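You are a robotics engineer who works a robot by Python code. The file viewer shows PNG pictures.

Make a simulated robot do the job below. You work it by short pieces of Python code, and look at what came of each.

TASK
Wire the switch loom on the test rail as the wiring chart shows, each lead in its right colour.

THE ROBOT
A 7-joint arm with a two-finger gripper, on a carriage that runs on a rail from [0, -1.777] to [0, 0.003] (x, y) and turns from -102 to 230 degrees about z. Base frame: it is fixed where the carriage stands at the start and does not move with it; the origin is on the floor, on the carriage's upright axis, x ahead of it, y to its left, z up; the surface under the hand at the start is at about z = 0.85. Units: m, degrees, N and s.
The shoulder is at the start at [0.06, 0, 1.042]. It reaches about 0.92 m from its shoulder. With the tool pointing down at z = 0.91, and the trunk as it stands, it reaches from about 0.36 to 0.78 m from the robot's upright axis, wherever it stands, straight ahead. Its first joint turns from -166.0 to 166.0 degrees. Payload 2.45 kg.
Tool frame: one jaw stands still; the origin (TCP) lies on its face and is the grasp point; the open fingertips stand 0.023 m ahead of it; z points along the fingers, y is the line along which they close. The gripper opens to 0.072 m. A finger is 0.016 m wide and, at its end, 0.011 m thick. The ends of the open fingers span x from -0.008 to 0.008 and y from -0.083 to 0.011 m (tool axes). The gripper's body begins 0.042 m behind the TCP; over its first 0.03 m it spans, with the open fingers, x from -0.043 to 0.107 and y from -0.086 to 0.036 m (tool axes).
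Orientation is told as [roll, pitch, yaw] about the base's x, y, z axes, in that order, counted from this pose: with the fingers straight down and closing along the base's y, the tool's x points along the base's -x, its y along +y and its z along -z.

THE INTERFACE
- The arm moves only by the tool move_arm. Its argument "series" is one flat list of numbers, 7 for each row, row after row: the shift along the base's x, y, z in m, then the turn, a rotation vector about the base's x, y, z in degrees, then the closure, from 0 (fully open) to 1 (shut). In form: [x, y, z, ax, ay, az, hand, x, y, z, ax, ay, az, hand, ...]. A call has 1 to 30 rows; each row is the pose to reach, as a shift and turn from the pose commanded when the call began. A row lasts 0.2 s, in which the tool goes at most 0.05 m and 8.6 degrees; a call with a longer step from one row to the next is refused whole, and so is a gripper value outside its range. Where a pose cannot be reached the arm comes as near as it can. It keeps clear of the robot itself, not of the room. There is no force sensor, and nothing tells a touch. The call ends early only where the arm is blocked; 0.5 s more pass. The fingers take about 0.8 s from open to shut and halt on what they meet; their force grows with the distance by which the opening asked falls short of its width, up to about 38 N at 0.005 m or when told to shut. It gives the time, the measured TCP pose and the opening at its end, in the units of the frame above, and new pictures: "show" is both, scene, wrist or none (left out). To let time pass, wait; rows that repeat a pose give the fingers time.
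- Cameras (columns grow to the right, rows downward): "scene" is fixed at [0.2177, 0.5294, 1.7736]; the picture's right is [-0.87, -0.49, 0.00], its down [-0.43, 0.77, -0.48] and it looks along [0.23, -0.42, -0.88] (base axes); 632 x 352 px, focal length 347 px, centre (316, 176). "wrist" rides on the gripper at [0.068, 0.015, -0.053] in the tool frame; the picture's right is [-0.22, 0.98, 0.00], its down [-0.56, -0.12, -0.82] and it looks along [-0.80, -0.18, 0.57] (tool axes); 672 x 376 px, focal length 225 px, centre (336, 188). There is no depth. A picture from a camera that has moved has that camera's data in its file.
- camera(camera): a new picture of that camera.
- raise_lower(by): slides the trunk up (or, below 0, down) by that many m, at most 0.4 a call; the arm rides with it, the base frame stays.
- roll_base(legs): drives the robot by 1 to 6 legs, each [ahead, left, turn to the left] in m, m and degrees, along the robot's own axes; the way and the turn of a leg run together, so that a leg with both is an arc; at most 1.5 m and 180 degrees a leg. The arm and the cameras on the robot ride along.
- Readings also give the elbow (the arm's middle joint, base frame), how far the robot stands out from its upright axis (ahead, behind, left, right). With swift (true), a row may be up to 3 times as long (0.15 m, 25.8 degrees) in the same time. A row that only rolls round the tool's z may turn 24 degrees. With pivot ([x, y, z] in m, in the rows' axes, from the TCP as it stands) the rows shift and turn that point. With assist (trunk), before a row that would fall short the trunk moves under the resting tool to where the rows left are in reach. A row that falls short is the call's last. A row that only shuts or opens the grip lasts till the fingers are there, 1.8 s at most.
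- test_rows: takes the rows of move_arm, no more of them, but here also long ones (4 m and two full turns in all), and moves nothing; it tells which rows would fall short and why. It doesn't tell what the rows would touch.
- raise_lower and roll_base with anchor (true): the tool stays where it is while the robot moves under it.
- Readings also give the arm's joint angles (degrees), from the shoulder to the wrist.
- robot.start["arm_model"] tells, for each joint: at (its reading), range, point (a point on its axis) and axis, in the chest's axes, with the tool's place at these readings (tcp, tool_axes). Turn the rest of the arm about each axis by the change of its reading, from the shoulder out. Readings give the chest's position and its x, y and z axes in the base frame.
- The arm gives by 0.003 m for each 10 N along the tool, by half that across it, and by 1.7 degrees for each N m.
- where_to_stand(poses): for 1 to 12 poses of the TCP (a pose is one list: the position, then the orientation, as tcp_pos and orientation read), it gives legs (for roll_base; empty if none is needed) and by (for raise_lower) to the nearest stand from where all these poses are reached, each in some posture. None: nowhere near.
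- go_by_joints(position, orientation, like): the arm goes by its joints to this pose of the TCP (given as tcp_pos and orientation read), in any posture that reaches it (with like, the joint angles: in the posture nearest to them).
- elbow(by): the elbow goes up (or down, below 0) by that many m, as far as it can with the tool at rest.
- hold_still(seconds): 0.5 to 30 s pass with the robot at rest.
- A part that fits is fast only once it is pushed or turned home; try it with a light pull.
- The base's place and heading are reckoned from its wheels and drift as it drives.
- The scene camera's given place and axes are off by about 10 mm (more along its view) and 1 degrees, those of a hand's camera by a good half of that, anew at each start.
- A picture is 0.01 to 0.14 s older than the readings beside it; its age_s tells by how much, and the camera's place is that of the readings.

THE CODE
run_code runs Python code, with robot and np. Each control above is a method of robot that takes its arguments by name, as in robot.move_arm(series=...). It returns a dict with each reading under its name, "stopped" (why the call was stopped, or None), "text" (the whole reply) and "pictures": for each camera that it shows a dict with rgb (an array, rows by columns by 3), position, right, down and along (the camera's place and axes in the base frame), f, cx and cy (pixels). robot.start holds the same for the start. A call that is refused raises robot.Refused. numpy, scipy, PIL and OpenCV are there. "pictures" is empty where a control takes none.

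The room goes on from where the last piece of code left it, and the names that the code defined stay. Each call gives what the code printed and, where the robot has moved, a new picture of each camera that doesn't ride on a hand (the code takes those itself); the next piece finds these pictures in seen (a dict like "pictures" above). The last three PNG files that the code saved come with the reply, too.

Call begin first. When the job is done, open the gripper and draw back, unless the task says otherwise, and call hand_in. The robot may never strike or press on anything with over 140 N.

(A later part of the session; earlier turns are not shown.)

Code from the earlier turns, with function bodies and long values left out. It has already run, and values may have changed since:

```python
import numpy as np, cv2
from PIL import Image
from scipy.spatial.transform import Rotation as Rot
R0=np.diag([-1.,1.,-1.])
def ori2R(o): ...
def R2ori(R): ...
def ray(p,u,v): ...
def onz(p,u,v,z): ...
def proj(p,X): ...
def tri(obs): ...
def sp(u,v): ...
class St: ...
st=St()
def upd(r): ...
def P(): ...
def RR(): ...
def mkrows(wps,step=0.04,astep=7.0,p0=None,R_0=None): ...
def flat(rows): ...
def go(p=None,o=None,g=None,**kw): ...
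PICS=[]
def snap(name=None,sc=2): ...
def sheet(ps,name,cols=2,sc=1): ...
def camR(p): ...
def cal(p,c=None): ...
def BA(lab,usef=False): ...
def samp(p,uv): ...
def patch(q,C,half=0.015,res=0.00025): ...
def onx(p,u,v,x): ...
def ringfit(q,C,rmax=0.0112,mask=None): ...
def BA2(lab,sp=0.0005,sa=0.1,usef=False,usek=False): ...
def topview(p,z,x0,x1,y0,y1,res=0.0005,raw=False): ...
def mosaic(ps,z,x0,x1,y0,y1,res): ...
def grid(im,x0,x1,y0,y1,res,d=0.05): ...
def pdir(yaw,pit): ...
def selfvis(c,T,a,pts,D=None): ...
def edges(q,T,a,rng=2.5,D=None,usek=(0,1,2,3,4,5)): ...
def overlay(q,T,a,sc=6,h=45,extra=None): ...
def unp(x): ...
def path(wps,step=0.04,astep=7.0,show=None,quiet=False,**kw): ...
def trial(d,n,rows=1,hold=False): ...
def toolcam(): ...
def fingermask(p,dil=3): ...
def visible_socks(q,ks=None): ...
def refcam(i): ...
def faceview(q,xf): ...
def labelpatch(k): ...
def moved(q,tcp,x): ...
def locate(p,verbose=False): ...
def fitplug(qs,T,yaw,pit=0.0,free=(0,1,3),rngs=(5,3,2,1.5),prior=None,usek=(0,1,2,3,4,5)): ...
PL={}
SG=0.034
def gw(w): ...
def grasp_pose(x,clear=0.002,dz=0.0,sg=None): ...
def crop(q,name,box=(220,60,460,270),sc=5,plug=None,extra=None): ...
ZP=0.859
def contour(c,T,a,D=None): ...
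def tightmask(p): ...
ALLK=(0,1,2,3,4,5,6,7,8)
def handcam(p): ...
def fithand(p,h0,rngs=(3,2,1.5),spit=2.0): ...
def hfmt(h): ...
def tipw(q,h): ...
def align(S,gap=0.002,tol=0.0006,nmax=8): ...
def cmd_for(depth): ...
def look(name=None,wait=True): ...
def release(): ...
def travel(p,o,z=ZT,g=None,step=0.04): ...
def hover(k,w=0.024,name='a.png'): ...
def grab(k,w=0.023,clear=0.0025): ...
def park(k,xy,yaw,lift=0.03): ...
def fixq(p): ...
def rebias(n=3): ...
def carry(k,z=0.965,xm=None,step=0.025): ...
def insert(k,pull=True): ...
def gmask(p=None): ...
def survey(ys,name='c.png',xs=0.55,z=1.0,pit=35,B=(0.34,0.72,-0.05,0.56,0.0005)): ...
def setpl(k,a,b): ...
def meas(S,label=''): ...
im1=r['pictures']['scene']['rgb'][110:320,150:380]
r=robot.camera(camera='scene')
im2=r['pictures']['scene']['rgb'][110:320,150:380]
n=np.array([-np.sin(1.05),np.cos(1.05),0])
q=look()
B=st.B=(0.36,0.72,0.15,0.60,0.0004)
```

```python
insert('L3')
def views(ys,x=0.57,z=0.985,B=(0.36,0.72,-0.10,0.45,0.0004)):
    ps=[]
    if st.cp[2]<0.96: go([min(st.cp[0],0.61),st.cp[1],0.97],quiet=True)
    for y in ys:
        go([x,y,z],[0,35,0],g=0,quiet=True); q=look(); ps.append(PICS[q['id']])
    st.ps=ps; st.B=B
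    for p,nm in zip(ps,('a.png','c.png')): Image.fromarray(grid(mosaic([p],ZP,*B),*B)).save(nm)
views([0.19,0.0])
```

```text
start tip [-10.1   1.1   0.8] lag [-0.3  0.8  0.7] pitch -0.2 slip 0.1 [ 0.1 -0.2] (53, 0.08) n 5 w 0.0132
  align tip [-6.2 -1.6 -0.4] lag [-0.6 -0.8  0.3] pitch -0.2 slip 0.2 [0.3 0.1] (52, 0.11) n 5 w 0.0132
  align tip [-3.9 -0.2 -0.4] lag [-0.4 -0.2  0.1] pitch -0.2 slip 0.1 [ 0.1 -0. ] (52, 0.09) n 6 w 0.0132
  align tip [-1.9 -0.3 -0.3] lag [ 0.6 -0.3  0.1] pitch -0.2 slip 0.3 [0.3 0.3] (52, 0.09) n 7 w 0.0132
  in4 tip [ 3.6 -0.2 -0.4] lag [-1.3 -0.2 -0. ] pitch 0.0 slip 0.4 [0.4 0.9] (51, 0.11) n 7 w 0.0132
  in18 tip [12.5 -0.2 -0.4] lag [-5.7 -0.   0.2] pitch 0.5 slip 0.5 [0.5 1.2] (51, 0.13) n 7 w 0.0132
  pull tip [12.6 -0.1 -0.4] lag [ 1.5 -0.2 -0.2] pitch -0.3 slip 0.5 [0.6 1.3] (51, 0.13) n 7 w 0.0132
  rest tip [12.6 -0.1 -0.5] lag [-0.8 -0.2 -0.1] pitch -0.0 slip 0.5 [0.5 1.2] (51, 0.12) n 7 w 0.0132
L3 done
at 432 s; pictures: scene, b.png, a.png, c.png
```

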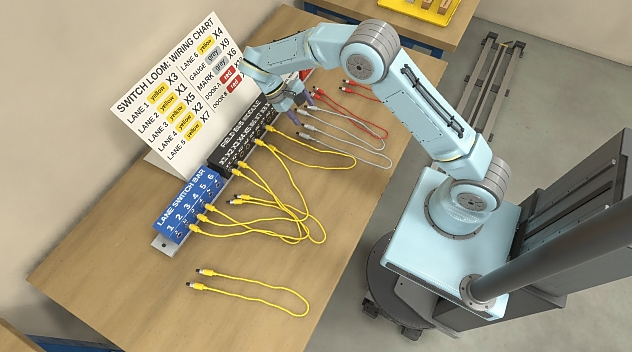

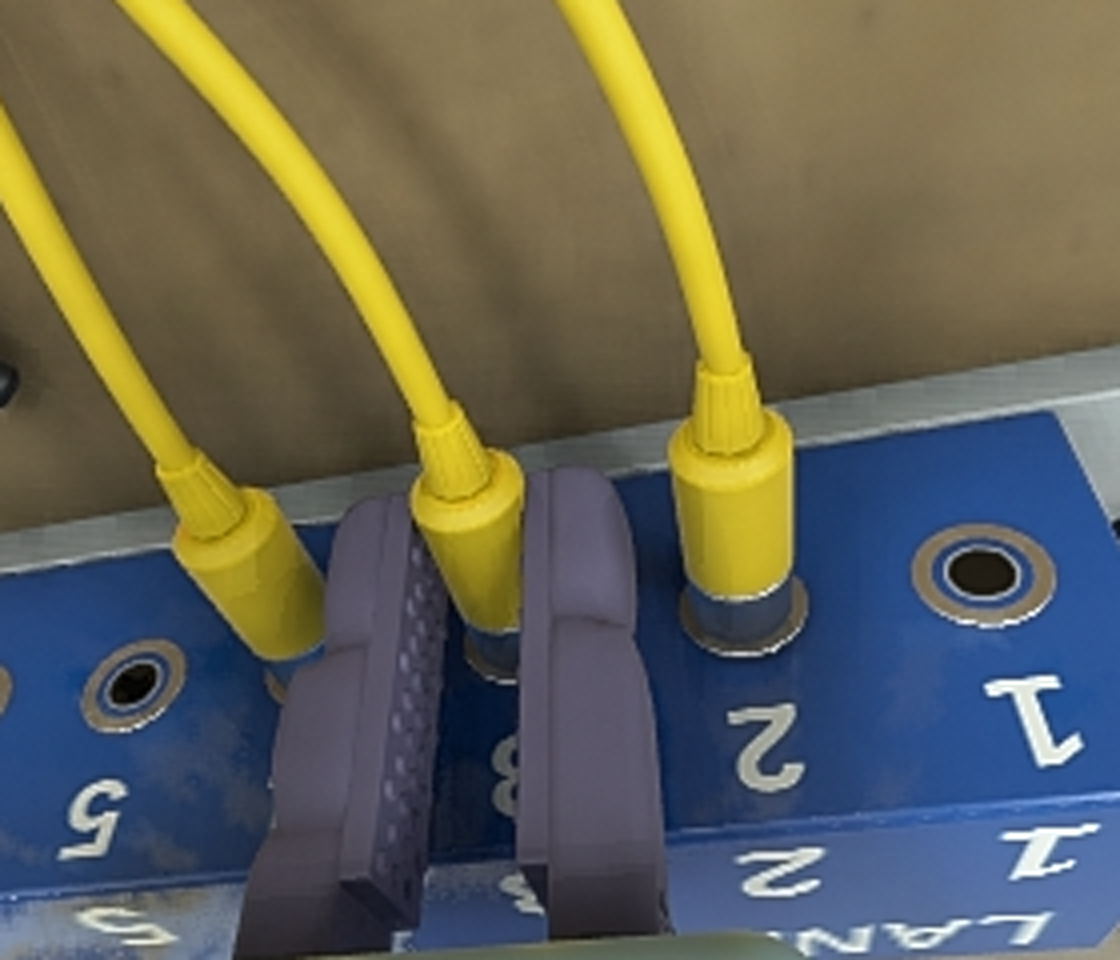

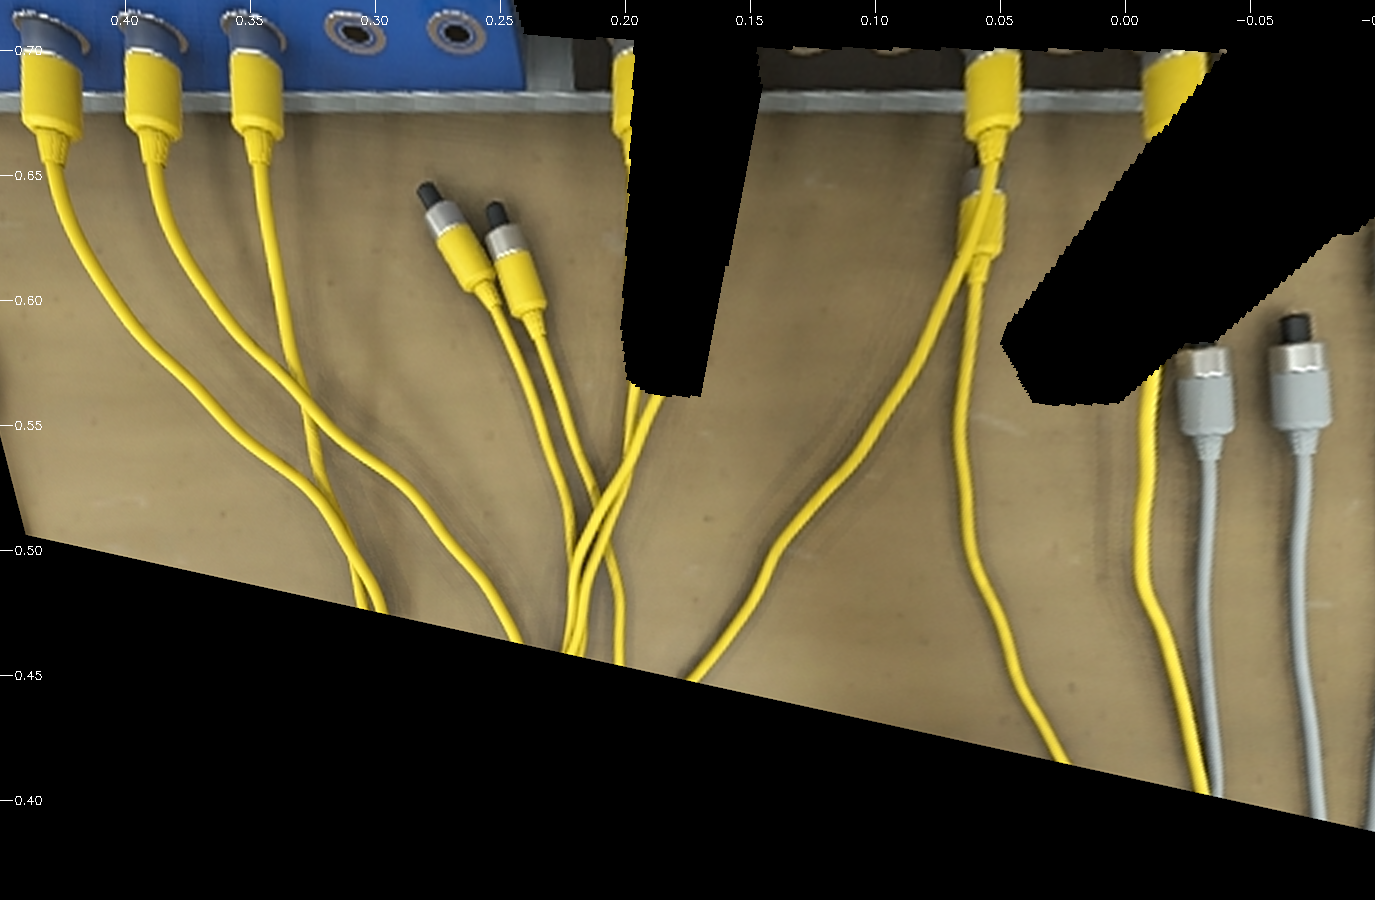

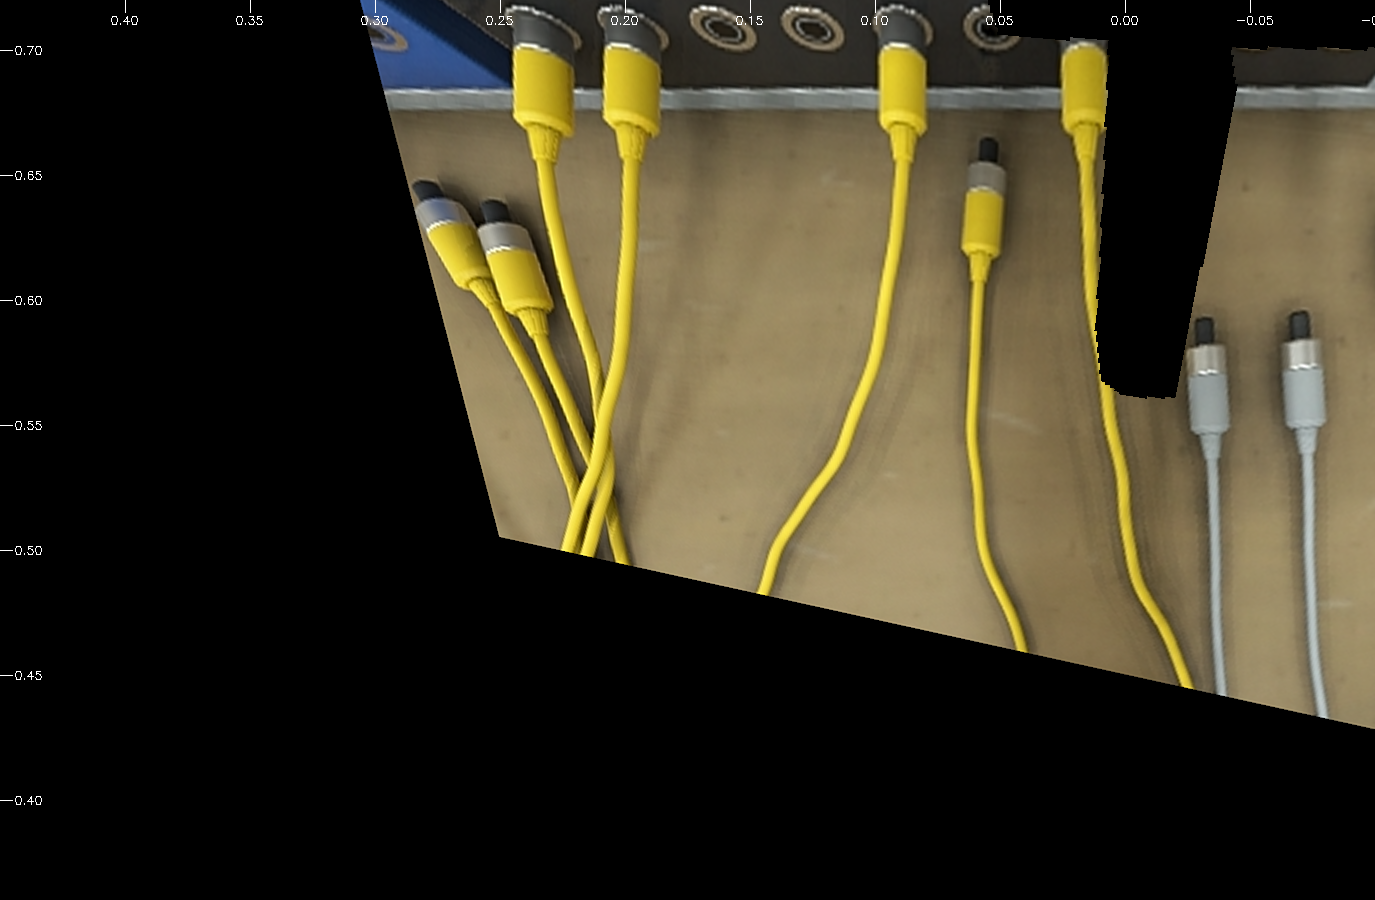

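```python
st.ps=st.ps[:1]
setpl('Y3a',(425,184),(478,282)); setpl('Y3b',(494,203),(531,308))
c=toolcam()
for uv in ((340,253.5),(200,262),(130,270),(395,253.5)):
    o,d=ray(c,*uv); print(o+d*(-0.042-o[2])/d[2])
hover('Y3b')
q=st.q; xa,f=fitplug([q],PL['Y3a'][:3],PL['Y3a'][3],usek=ALLK); print(xa,f)
xb=PL['Y3b']; a=pdir(xb[3],0); n=np.array([-a[1],a[0],0])
for s in (0,0.012,0.023,0.034,0.0435):
    d=PL['Y3a'][:3]-pdir(PL['Y3a'][3],0)*s-xb[:3]; print(s,'along',round(-d@a*1000,1),'left',round(d@n*1000,1))
```

```text
Y3a [0.6445 0.2809] 31.3 (102, 0.26)
Y3b [0.6373 0.2534] 19.3 (102, 0.16)
[ 0.014   0.0076 -0.042 ]
[ 0.0151 -0.0456 -0.042 ]
[ 0.0113 -0.082  -0.042 ]
[ 0.0102  0.0258 -0.042 ]
hover Y3b moved [ 0.1 -0.3] -0.3 (97, 0.19) n 5
[0.6413 0.2798 0.859  0.5645 0.    ] (54, 0.4)
0 along -15.8 left 24.0
0.012 along -4.0 left 21.4
0.023 along 6.7 left 19.1
0.034 along 17.5 left 16.7
0.0435 along 26.7 left 14.7
at 435 s; pictures: scene, a.png
```

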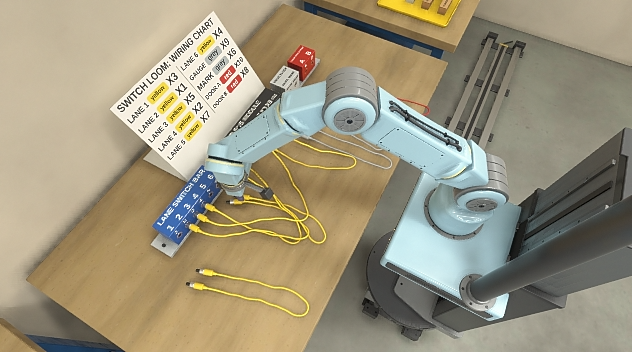

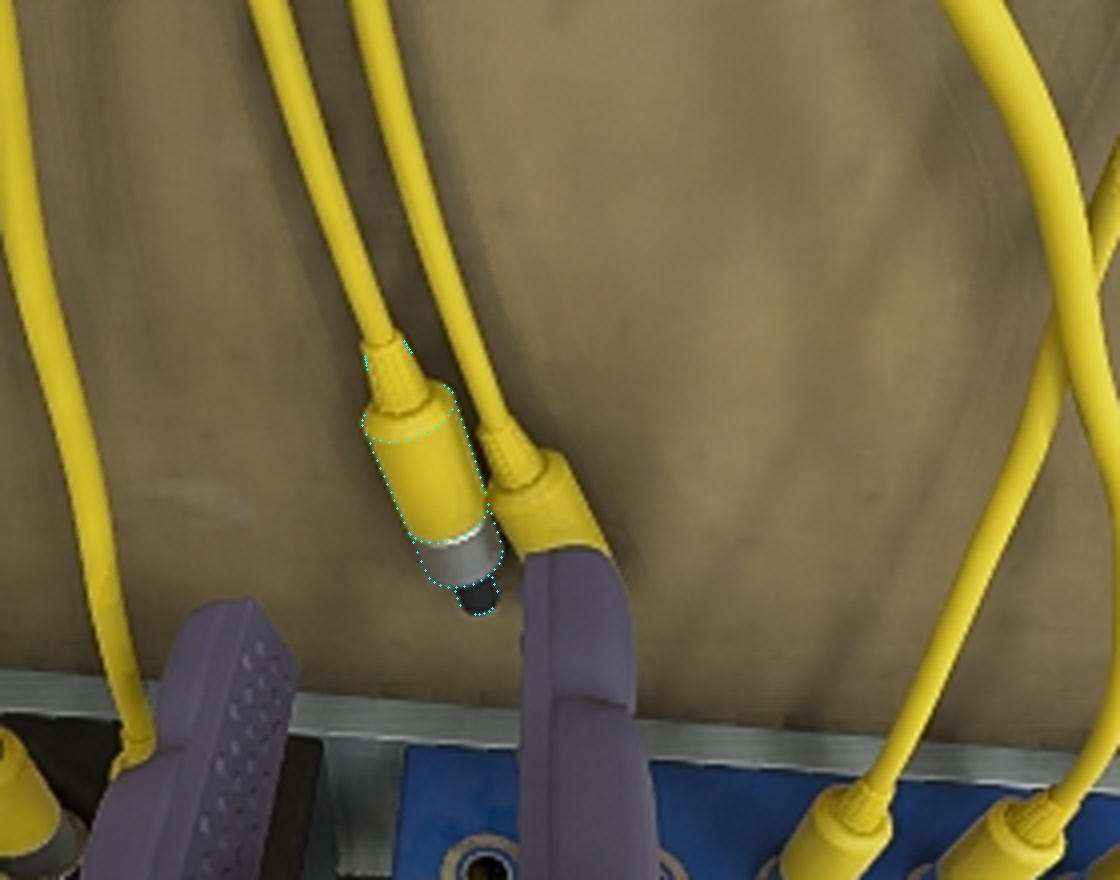

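```python
def tipto(along,left,dz,yaw,pit):
    Q=ori2R([0,pit,yaw]); c=xb[:3]-a*along+n*left
    low=0.023*np.cos(np.radians(pit))+0.008*abs(np.sin(np.radians(pit)))
    p=c-Q@np.array([0,0,0.023]); p[2]=ZP+dz+low
    return p,Q
p_,Q=tipto(0.001,-0.004,0.045,8,-15); go(st.cp+[0,0,0.015],quiet=True); go(p_,Q,g=gw(0.018),quiet=True)
p_,Q=tipto(0.001,-0.004,0.014,8,-15); go(p_,Q,step=0.008); q=look(); print((q['ttcp']-p_)*1000,q['n'])
p_,Q=tipto(0.001,-0.004,0.0048,8,-15); go(p_,Q,step=0.004); q=look(); print((q['ttcp']-p_)*1000,q['n']); i1=crop(q,None,box=(230,50,430,230),sc=4)
p_,Q=tipto(0.001,0.008,0.0048,8,-15); go(p_,Q,g=gw(0.024),step=0.003); q=look(); print((q['ttcp']-p_)*1000,q['n']); i2=crop(q,None,box=(230,50,430,230),sc=4)
Image.fromarray(np.hstack([i1,i2])).save('a.png')
```

```text
at [0.631  0.2496 0.897 ] [0.1, -15.2, 8.0] w 0.0189 err [-0.8  1.4 -0.3]
[-0.2443  0.6834  0.1117] 8
at [0.6311 0.2484 0.8864] [0.1, -15.2, 8.0] w 0.0189 err [-0.7  0.2 -1.7]
[-0.051   0.7424 -0.0548] 6
at [0.6263 0.2599 0.8894] [0.1, -15.2, 8.0] w 0.0246 err [-1.6  0.4  1.3]
[0.2897 0.8279 1.016 ] 5
at 442 s; pictures: scene, a.png
```

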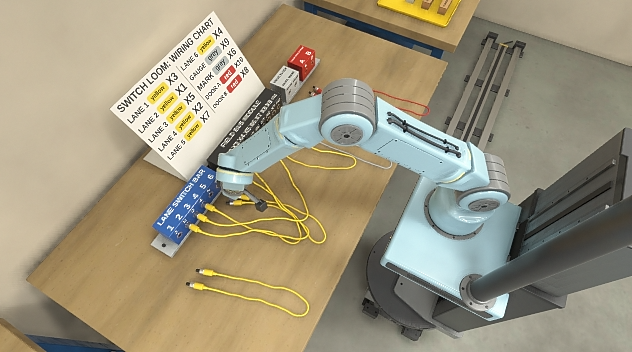

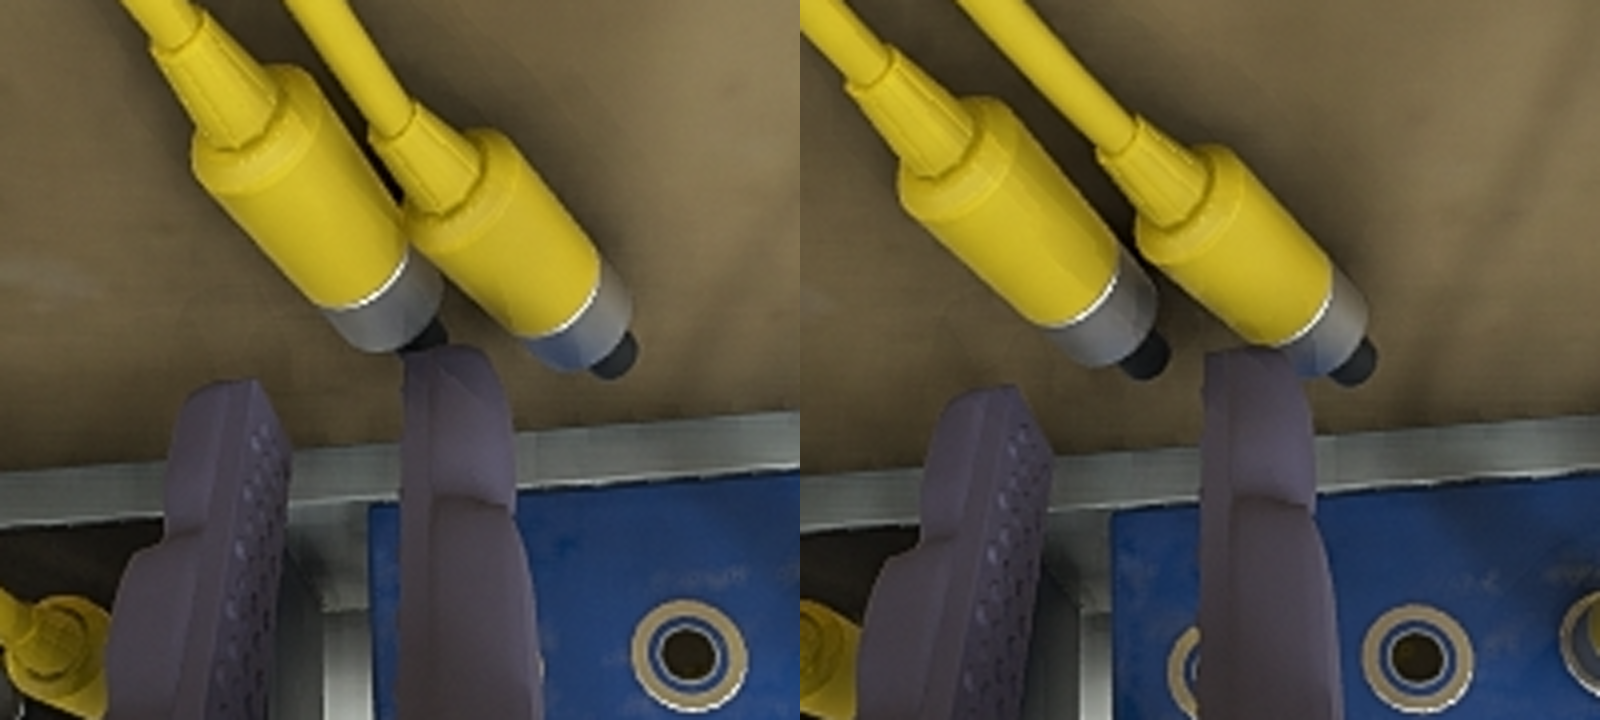

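```python
p_,Q=tipto(0.001,0.0075,-0.004,8,-15); go(p_,Q,step=0.002); q=look(); print((q['ttcp']-p_)*1000,q['n']); i1=crop(q,None,box=(230,50,430,230),sc=4)
p_,Q=tipto(0.001,0.012,-0.004,10,-15); go(p_,Q,g=gw(0.028),step=0.002)
p_,Q=tipto(0.018,0.012,-0.004,15,-8); go(p_,Q,step=0.003); q=look(); print((q['ttcp']-p_)*1000,q['n']); i2=crop(q,None,box=(230,50,430,230),sc=4)
Image.fromarray(np.hstack([i1,i2])).save('a.png')
```

```text
at [0.6292 0.2592 0.8893] [0.4, -15.5, 7.8] w 0.0246 err [ 1.1  0.1 10. ]
[0.0625 0.8786 9.8484] 5
at [0.6266 0.2619 0.8895] [0.1, -15.3, 10.0] w 0.0287 err [-0.1 -1.2 10.2]
at [0.6171 0.2604 0.8892] [0.5, -9.2, 15.1] w 0.0287 err [ 3.7  2.6 10.3]
[4.2762 2.0621 9.7925] 4
at 447 s; pictures: scene, a.png
```

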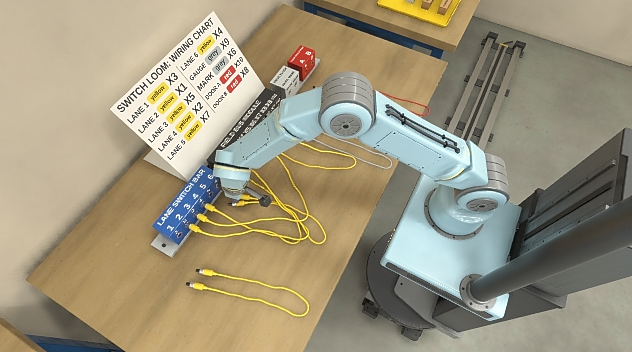

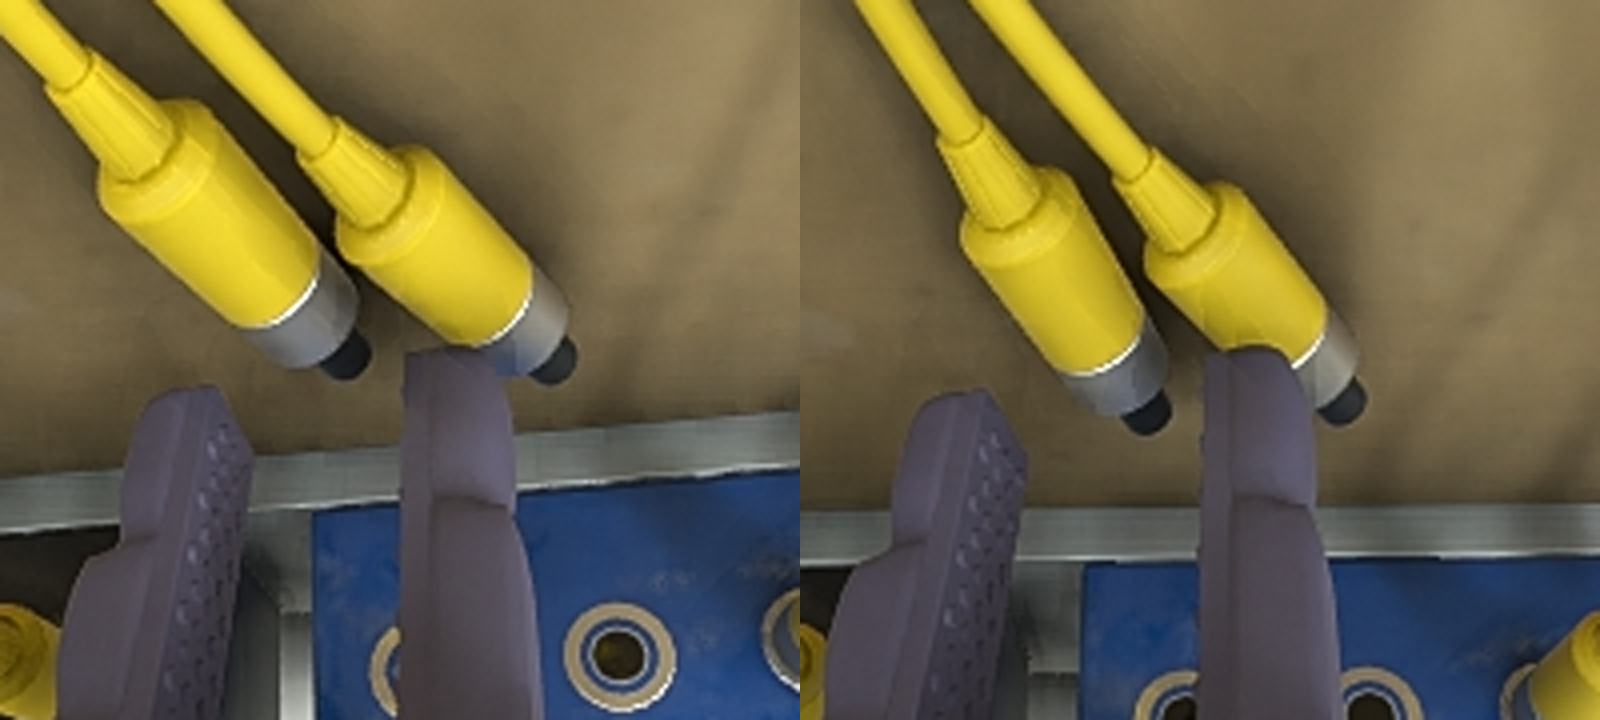

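```python
go(P()+[0,0,0.004],step=0.005); go(st.cp+[0,0,0.03],step=0.01)
go([0.58,0.21,0.96],[0,25,0],g=0,quiet=True); q=look(); st.ps=[PICS[q['id']]]
B=st.B=(0.50,0.70,0.15,0.37,0.0002)
Image.fromarray(grid(mosaic(st.ps[:1],ZP,*B),*B,d=0.02)).save('c.png')
```

```text
at [0.6182 0.2598 0.8948] [-0.1, -8.2, 15.2] w 0.0287 err [ 1.1 -0.6  1.6]
at [0.6166 0.2591 0.9238] [-0.1, -8.2, 15.2] w 0.0287 err [-0.5 -1.3  0.6]
at 451 s; pictures: scene, c.png
```

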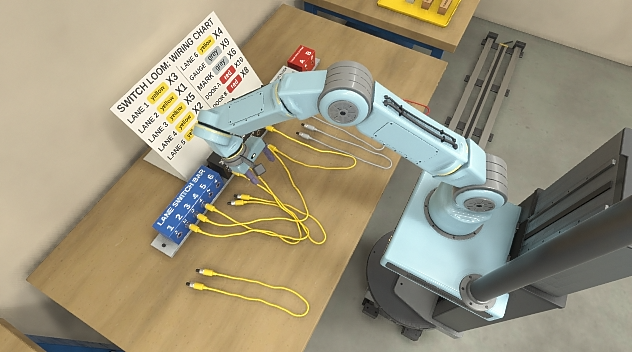

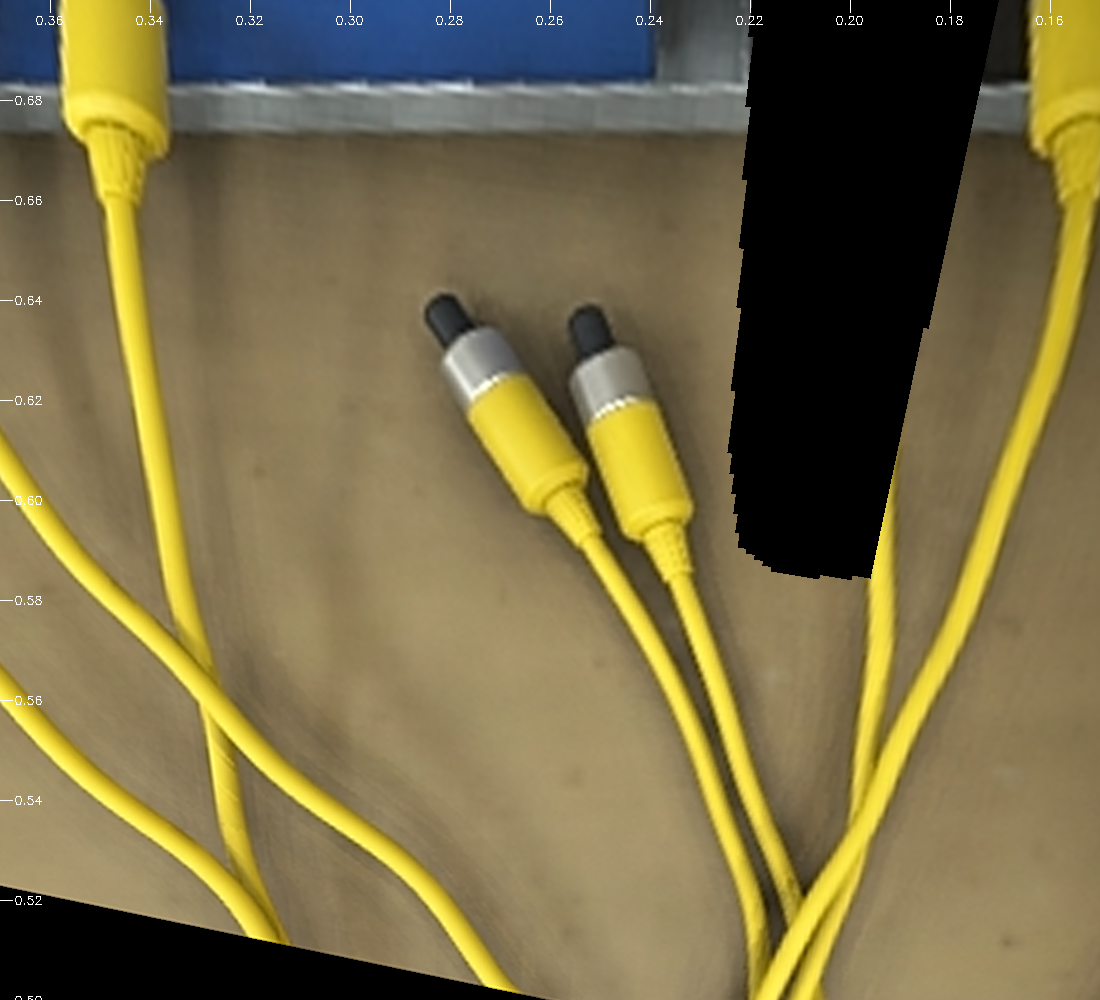

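```python
setpl('Y3a',(437,295),(558,492)); setpl('Y3b',(585,306),(660,528))
xa=PL['Y3a']
def leanpose(c,yaw,pit,below=0.0055):
    """c: point at plug-axis height on the fixed finger's face, mid-width; lowest corner 'below' the axis"""
    Q=ori2R([0,pit,yaw]); r=np.radians(abs(pit)); low=0.023*np.cos(r)+0.008*np.sin(r)
    hz=(low-below)/np.cos(r)
    return c-Q@np.array([0,0,hz]),Q
def down(p_,Q,steps=(0.016,0.008,0.004,0.0),g=None):
    for dz in steps:
        go(p_+[0,0,dz],Q,g=g,step=0.005,quiet=True); lag=P()[2]-st.cp[2]
        if lag>0.0032:
            q=look()
            if q['ttcp'][2]-st.cp[2]>0.0028:
                print('blocked at',dz,lag); crop(q,'b.png',box=(230,50,430,230),sc=4); go(st.cp+[0,0,0.02],step=0.01); raise RuntimeError('blocked')
yw=np.radians(15); a=np.array([np.cos(yw),np.sin(yw),0]); n=np.array([-a[1],a[0],0])
p_,Q=leanpose(xa[:3]+a*0.001+n*0.005,15,-20)
go([0.59,0.26,0.96],[0,0,10],g=gw(0.0135),quiet=True); go(p_+[-0.01,0,0.06],Q,quiet=True); go(p_+[0,0,0.03],Q,quiet=True,step=0.015)
down(p_,Q); q=look(); print((q['ttcp']-p_)*1000,q['n']); crop(q,'a.png',box=(230,50,430,230),sc=5,plug=xa);
```

```text
Y3a [0.6389 0.2827] 33.0 (98, 0.12)
Y3b [0.637  0.2536] 20.0 (101, 0.16)
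[ 1.5405 -0.1509  0.3153] 2
at 458 s; pictures: scene, a.png
```

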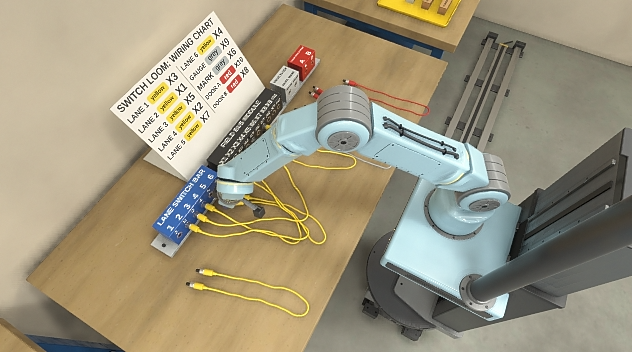

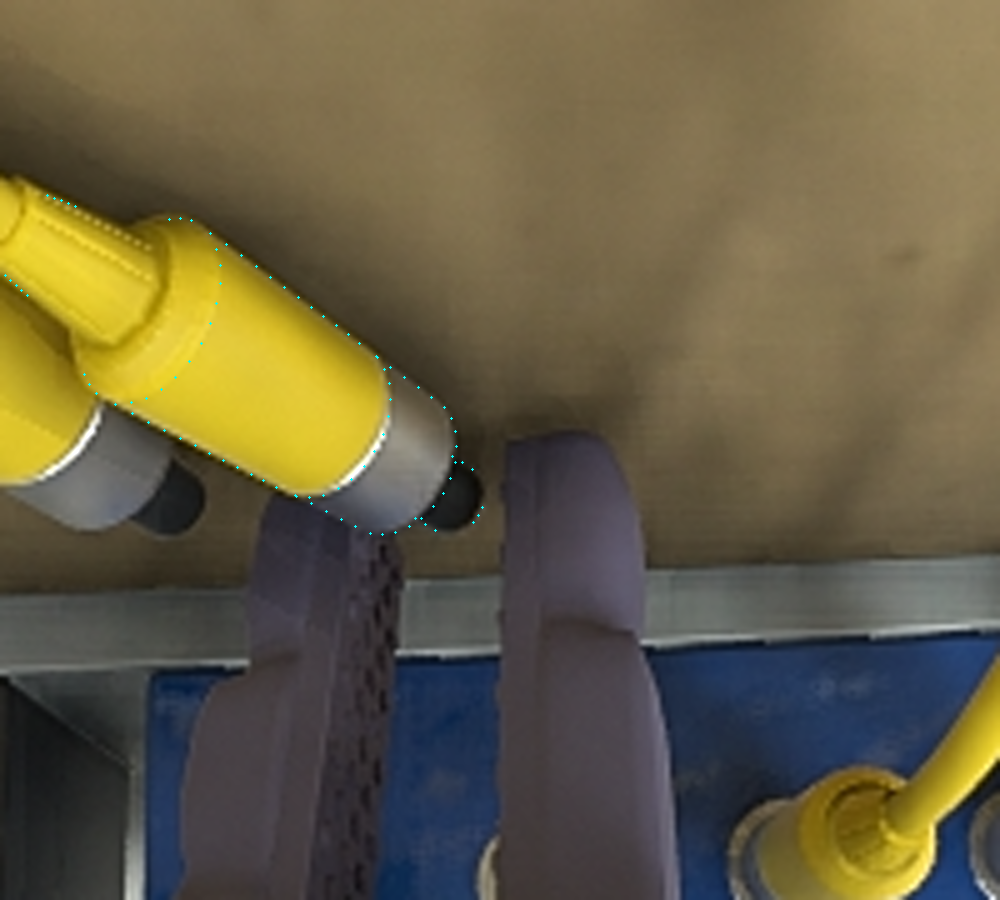

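```python
go(st.cp-a*0.002,quiet=True); go(g=1.0); q=look(); i1=crop(q,None,box=(200,30,430,230),sc=4)
if st.r['grip_width']>0.004:
    go(st.cp+n*0.013+[0,0,0.001],step=0.004)
go(g=gw(0.014)); go(st.cp+n*0.003,quiet=True); go(st.cp+[0.002,0,0.02],step=0.006,quiet=True); q=look(); i2=crop(q,None,box=(200,30,430,230),sc=4)
Image.fromarray(np.hstack([i1,i2])).save('a.png')
go(st.cp+[-0.01,0,0.05],quiet=True)
go([0.58,0.21,0.96],[0,25,0],g=0,quiet=True); q=look(); st.ps=[PICS[q['id']]]
Image.fromarray(grid(mosaic(st.ps[:1],ZP,*B),*B,d=0.02)).save('c.png')
```

```text
at [0.6305 0.2858 0.878 ] [-0.2, -20.2, 15.0] w 0.0081 err [0.5 0.3 0.2]
at [0.6263 0.2976 0.8797] [-0.2, -20.2, 14.9] w 0.0081 err [-0.3 -0.4  0.9]
at [0.6264 0.2976 0.8797] [-0.2, -20.2, 14.9] w 0.0143 err [-0.2 -0.4  0.9]
at 466 s; pictures: scene, a.png, c.png
```

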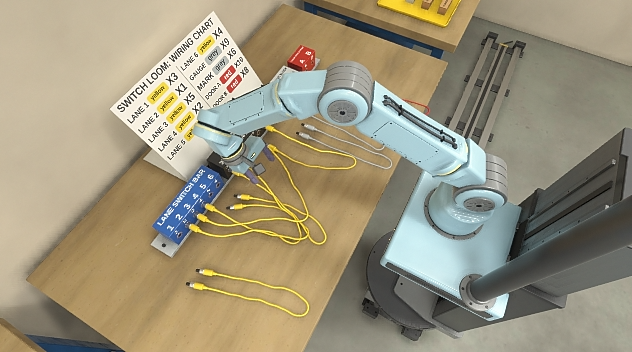

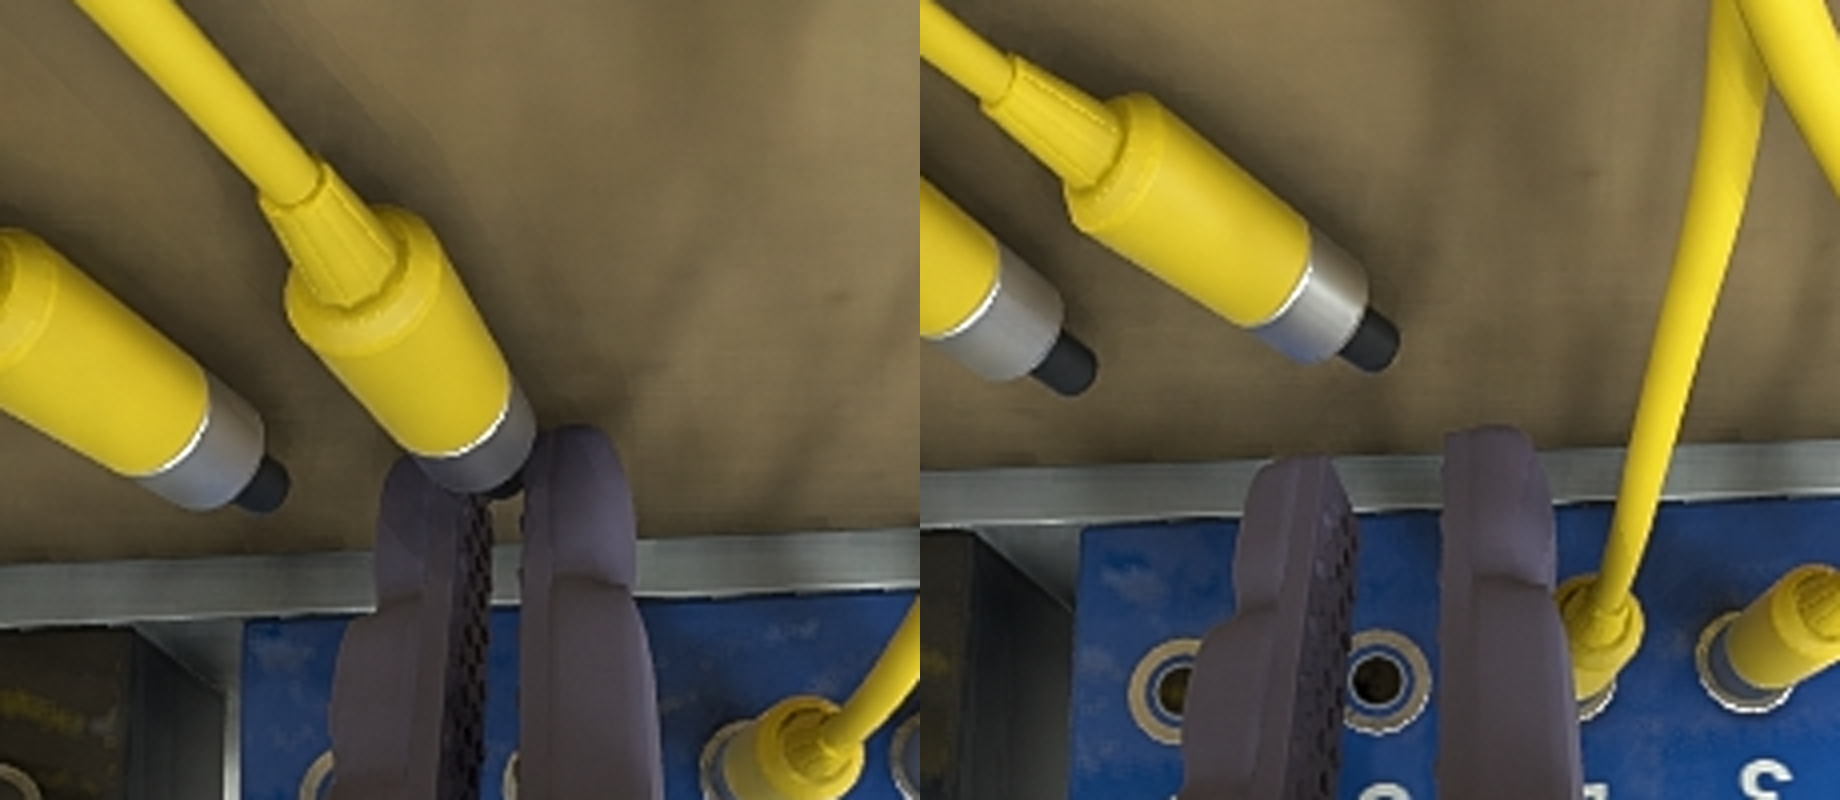

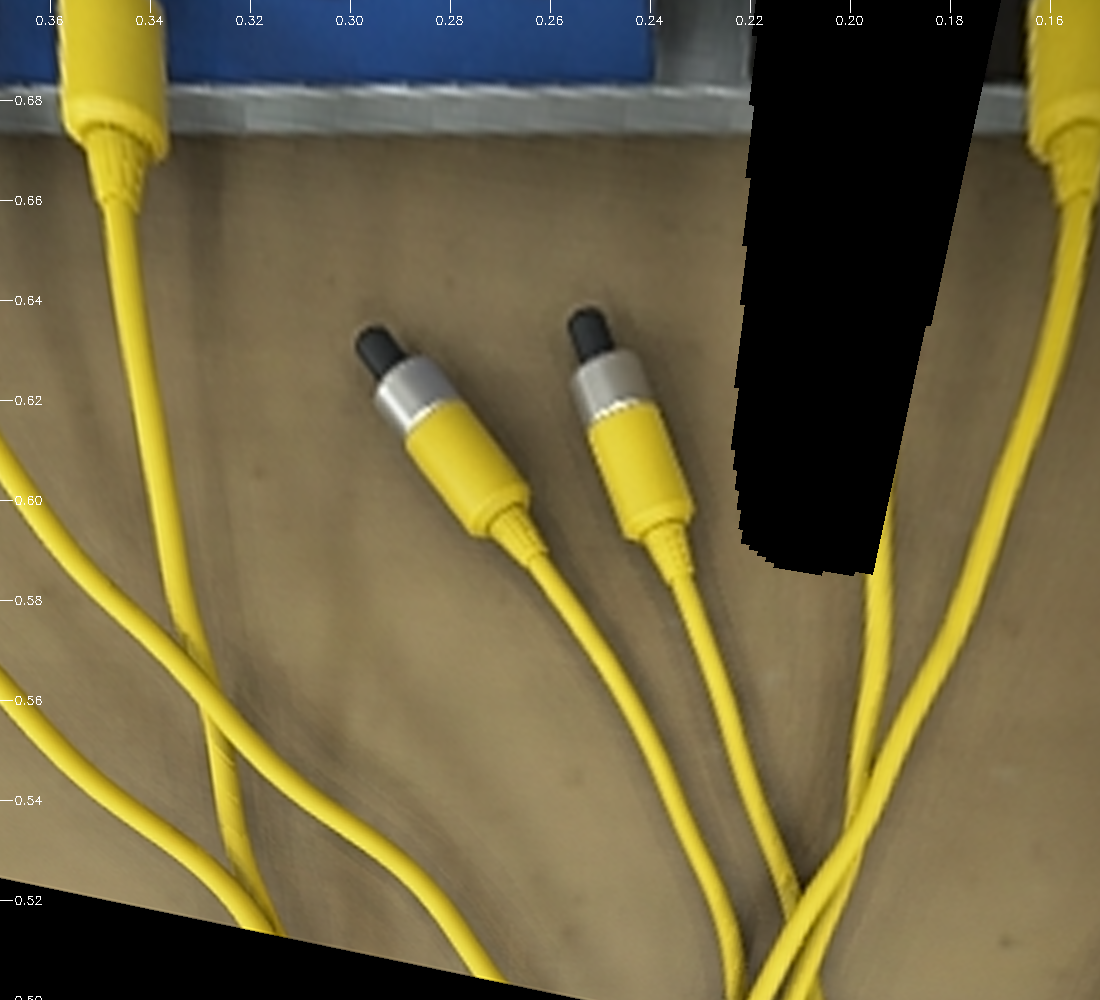

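```python
def grab(k,w=0.022,clear=0.0012,pit=0.0,sg=None,yaw=None):
    sg=sg or SG
    x=PL[k]; a=pdir(x[3],0); yw=x[3] if yaw is None else np.radians(yaw); n=np.array([-np.sin(yw),np.cos(yw),0])
    c=x[:3]-a*sg+n*(0.0075+clear)
    p_,Q=leanpose(c,np.degrees(yw),pit,below=0.0047)
    go(p_+[0,0,0.026],Q,g=gw(w),quiet=True)
    q=look(); d=q['ttcp']-st.cp; p_=p_-0.5*d*[1,1,0]
    down(p_,Q,steps=(0.014,0.006,0.0))
    Rl=Rot.from_euler('y',pit,degrees=True).as_matrix()
    hz=(p_[2]-ZP)
    for it in range(3):
        q=look(); q['fm']=fingermask(q); x2,f=fitplug([q],x[:3],x[3],usek=ALLK,rngs=(3,2,1.5))
        hh=Rot.from_euler('z',-yw).apply(x2[:3]-pdir(x2[3],0)*sg-q['ttcp']); h0=Rot.from_euler('z',-yw).apply(c-p_-0.5*d*[1,1,0])
        dd=np.array([hh[0]-h0[0],hh[1]+0.007,hh[2]-h0[2]])
        print(' down',(dd*1000).round(1),'dyaw',np.degrees(x2[3]-x[3]).round(1),f,'n',q['n'])
        if f[1]>0.45 or f[0]<25: crop(q,'b.png',plug=x2); raise RuntimeError('poor fit when down')
        if abs(dd[0])<0.0018 and abs(dd[1])<0.003 and abs(dd[2])<0.0014: break
        go(st.cp+Rot.from_euler('z',yw).apply(dd*[.8,.6,.7]),quiet=True)
    go(g=1.0,quiet=True)
    q=look(); q['fm']=tightmask(q)
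    Hh=q['tR']@R0@Rl.T     # level hand frame
    a=Hh@np.array([1.,0,0]); T=q['ttcp']+Hh@np.array([hh[0]+sg,-0.0053,hh[2]]); T[2]=ZP
    x3,f=fitplug([q],T,np.arctan2(a[1],a[0]),usek=ALLK,rngs=(3,2,1.5),free=(0,1))
    h=np.r_[Hh.T@(x3[:3]-q['ttcp']),0,0]; st.h=h; st.pit=pit; st.Rl=Rl
    print(' held',hfmt(h),f,'w',st.r['grip_width'])
    crop(q,'b.png',plug=x3)
    if not 0.0122<st.r['grip_width']<0.0142 or f[1]>0.45: raise RuntimeError('odd grip')
    return h
setpl('Y3a',(368,328),(502,520))
hover('Y3b'); grab('Y3b'); carry('X4',z=0.955);
```

```text
Y3a [0.6328 0.2966] 37.0 (100, 0.14)
hover Y3b moved [ 0.2 -0.1] 0.4 (95, 0.1) n 6
 down [-0.7 -2.2 -0.7] dyaw 0.0 (71, 0.17) n 3
 held tip [ 33.2  -5.6 -18.9] mm yaw 0.0 pit 0.0 (54, 0.18) w 0.0131
  front tip [-8.7 -0.2 -0.4] lag [ 1.4 -0.5 -0.4] pitch 0.0 slip -0.1 [0.1 0.1] (54, 0.16) n 7 w 0.0131
at 479 s; pictures: scene, a.png, b.png
```

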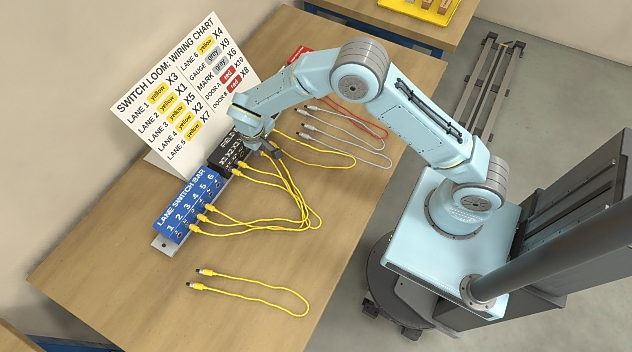

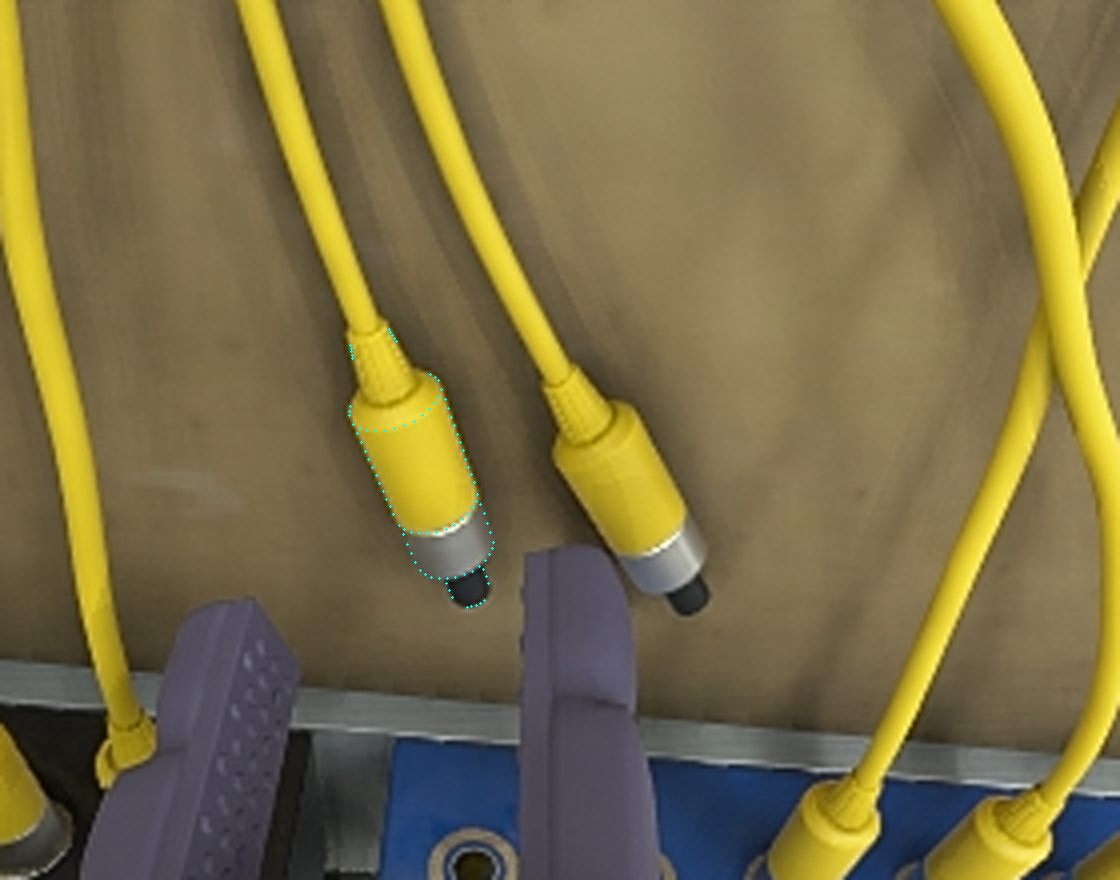

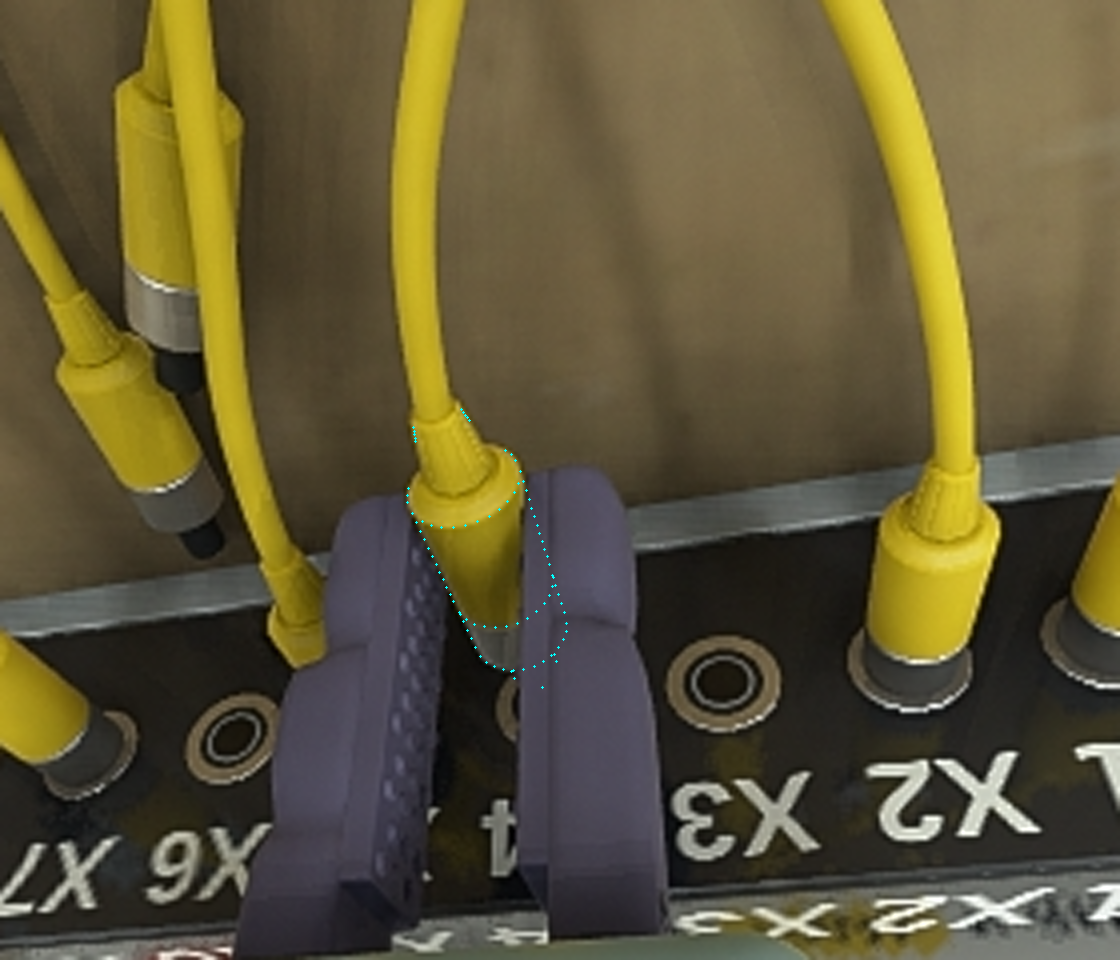

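```python
insert('X4')
views([-0.02,0.17],B=(0.36,0.72,-0.12,0.40,0.0004))
```

```text
start tip [-8.7 -0.2 -0.3] lag [ 1.4 -0.5 -0.3] pitch 0.0 slip -0.1 [0.1 0.1] (54, 0.15) n 6 w 0.0131
  align tip [-6.3  0.   0.4] lag [ 1.2 -0.5  0.1] pitch 0.1 slip -0.1 [ 0.  -0.1] (54, 0.15) n 7 w 0.0131
  align tip [-5.5  0.6  0.3] lag [-0.2  0.1  0.2] pitch 0.0 slip -0.1 [-0.  -0.1] (53, 0.16) n 6 w 0.0131
  align tip [-3.5  0.2  0.3] lag [ 0.3 -0.1  0.3] pitch 0.0 slip -0.1 [-0.  -0.1] (54, 0.15) n 7 w 0.0131
  in4 tip [ 2.8  0.  -0.1] lag [-1.  -0.   0.1] pitch 0.3 slip -0.1 [-0.4 -0.5] (54, 0.17) n 7 w 0.0131
  in18 tip [12.1 -0.  -0.2] lag [-5.4 -0.   0.2] pitch 0.7 slip 0.3 [0.1 0.7] (54, 0.19) n 8 w 0.0131
  pull tip [12.2 -0.  -0.1] lag [ 2.1 -0.3 -0.3] pitch -0.3 slip 0.4 [0.2 1. ] (54, 0.21) n 8 w 0.0131
  rest tip [12.4 -0.  -0.2] lag [-0.3 -0.2 -0.1] pitch 0.0 slip 0.6 [0.3 1.6] (53, 0.2) n 8 w 0.0131
X4 done
at 496 s; pictures: scene, b.png, a.png, c.png
```

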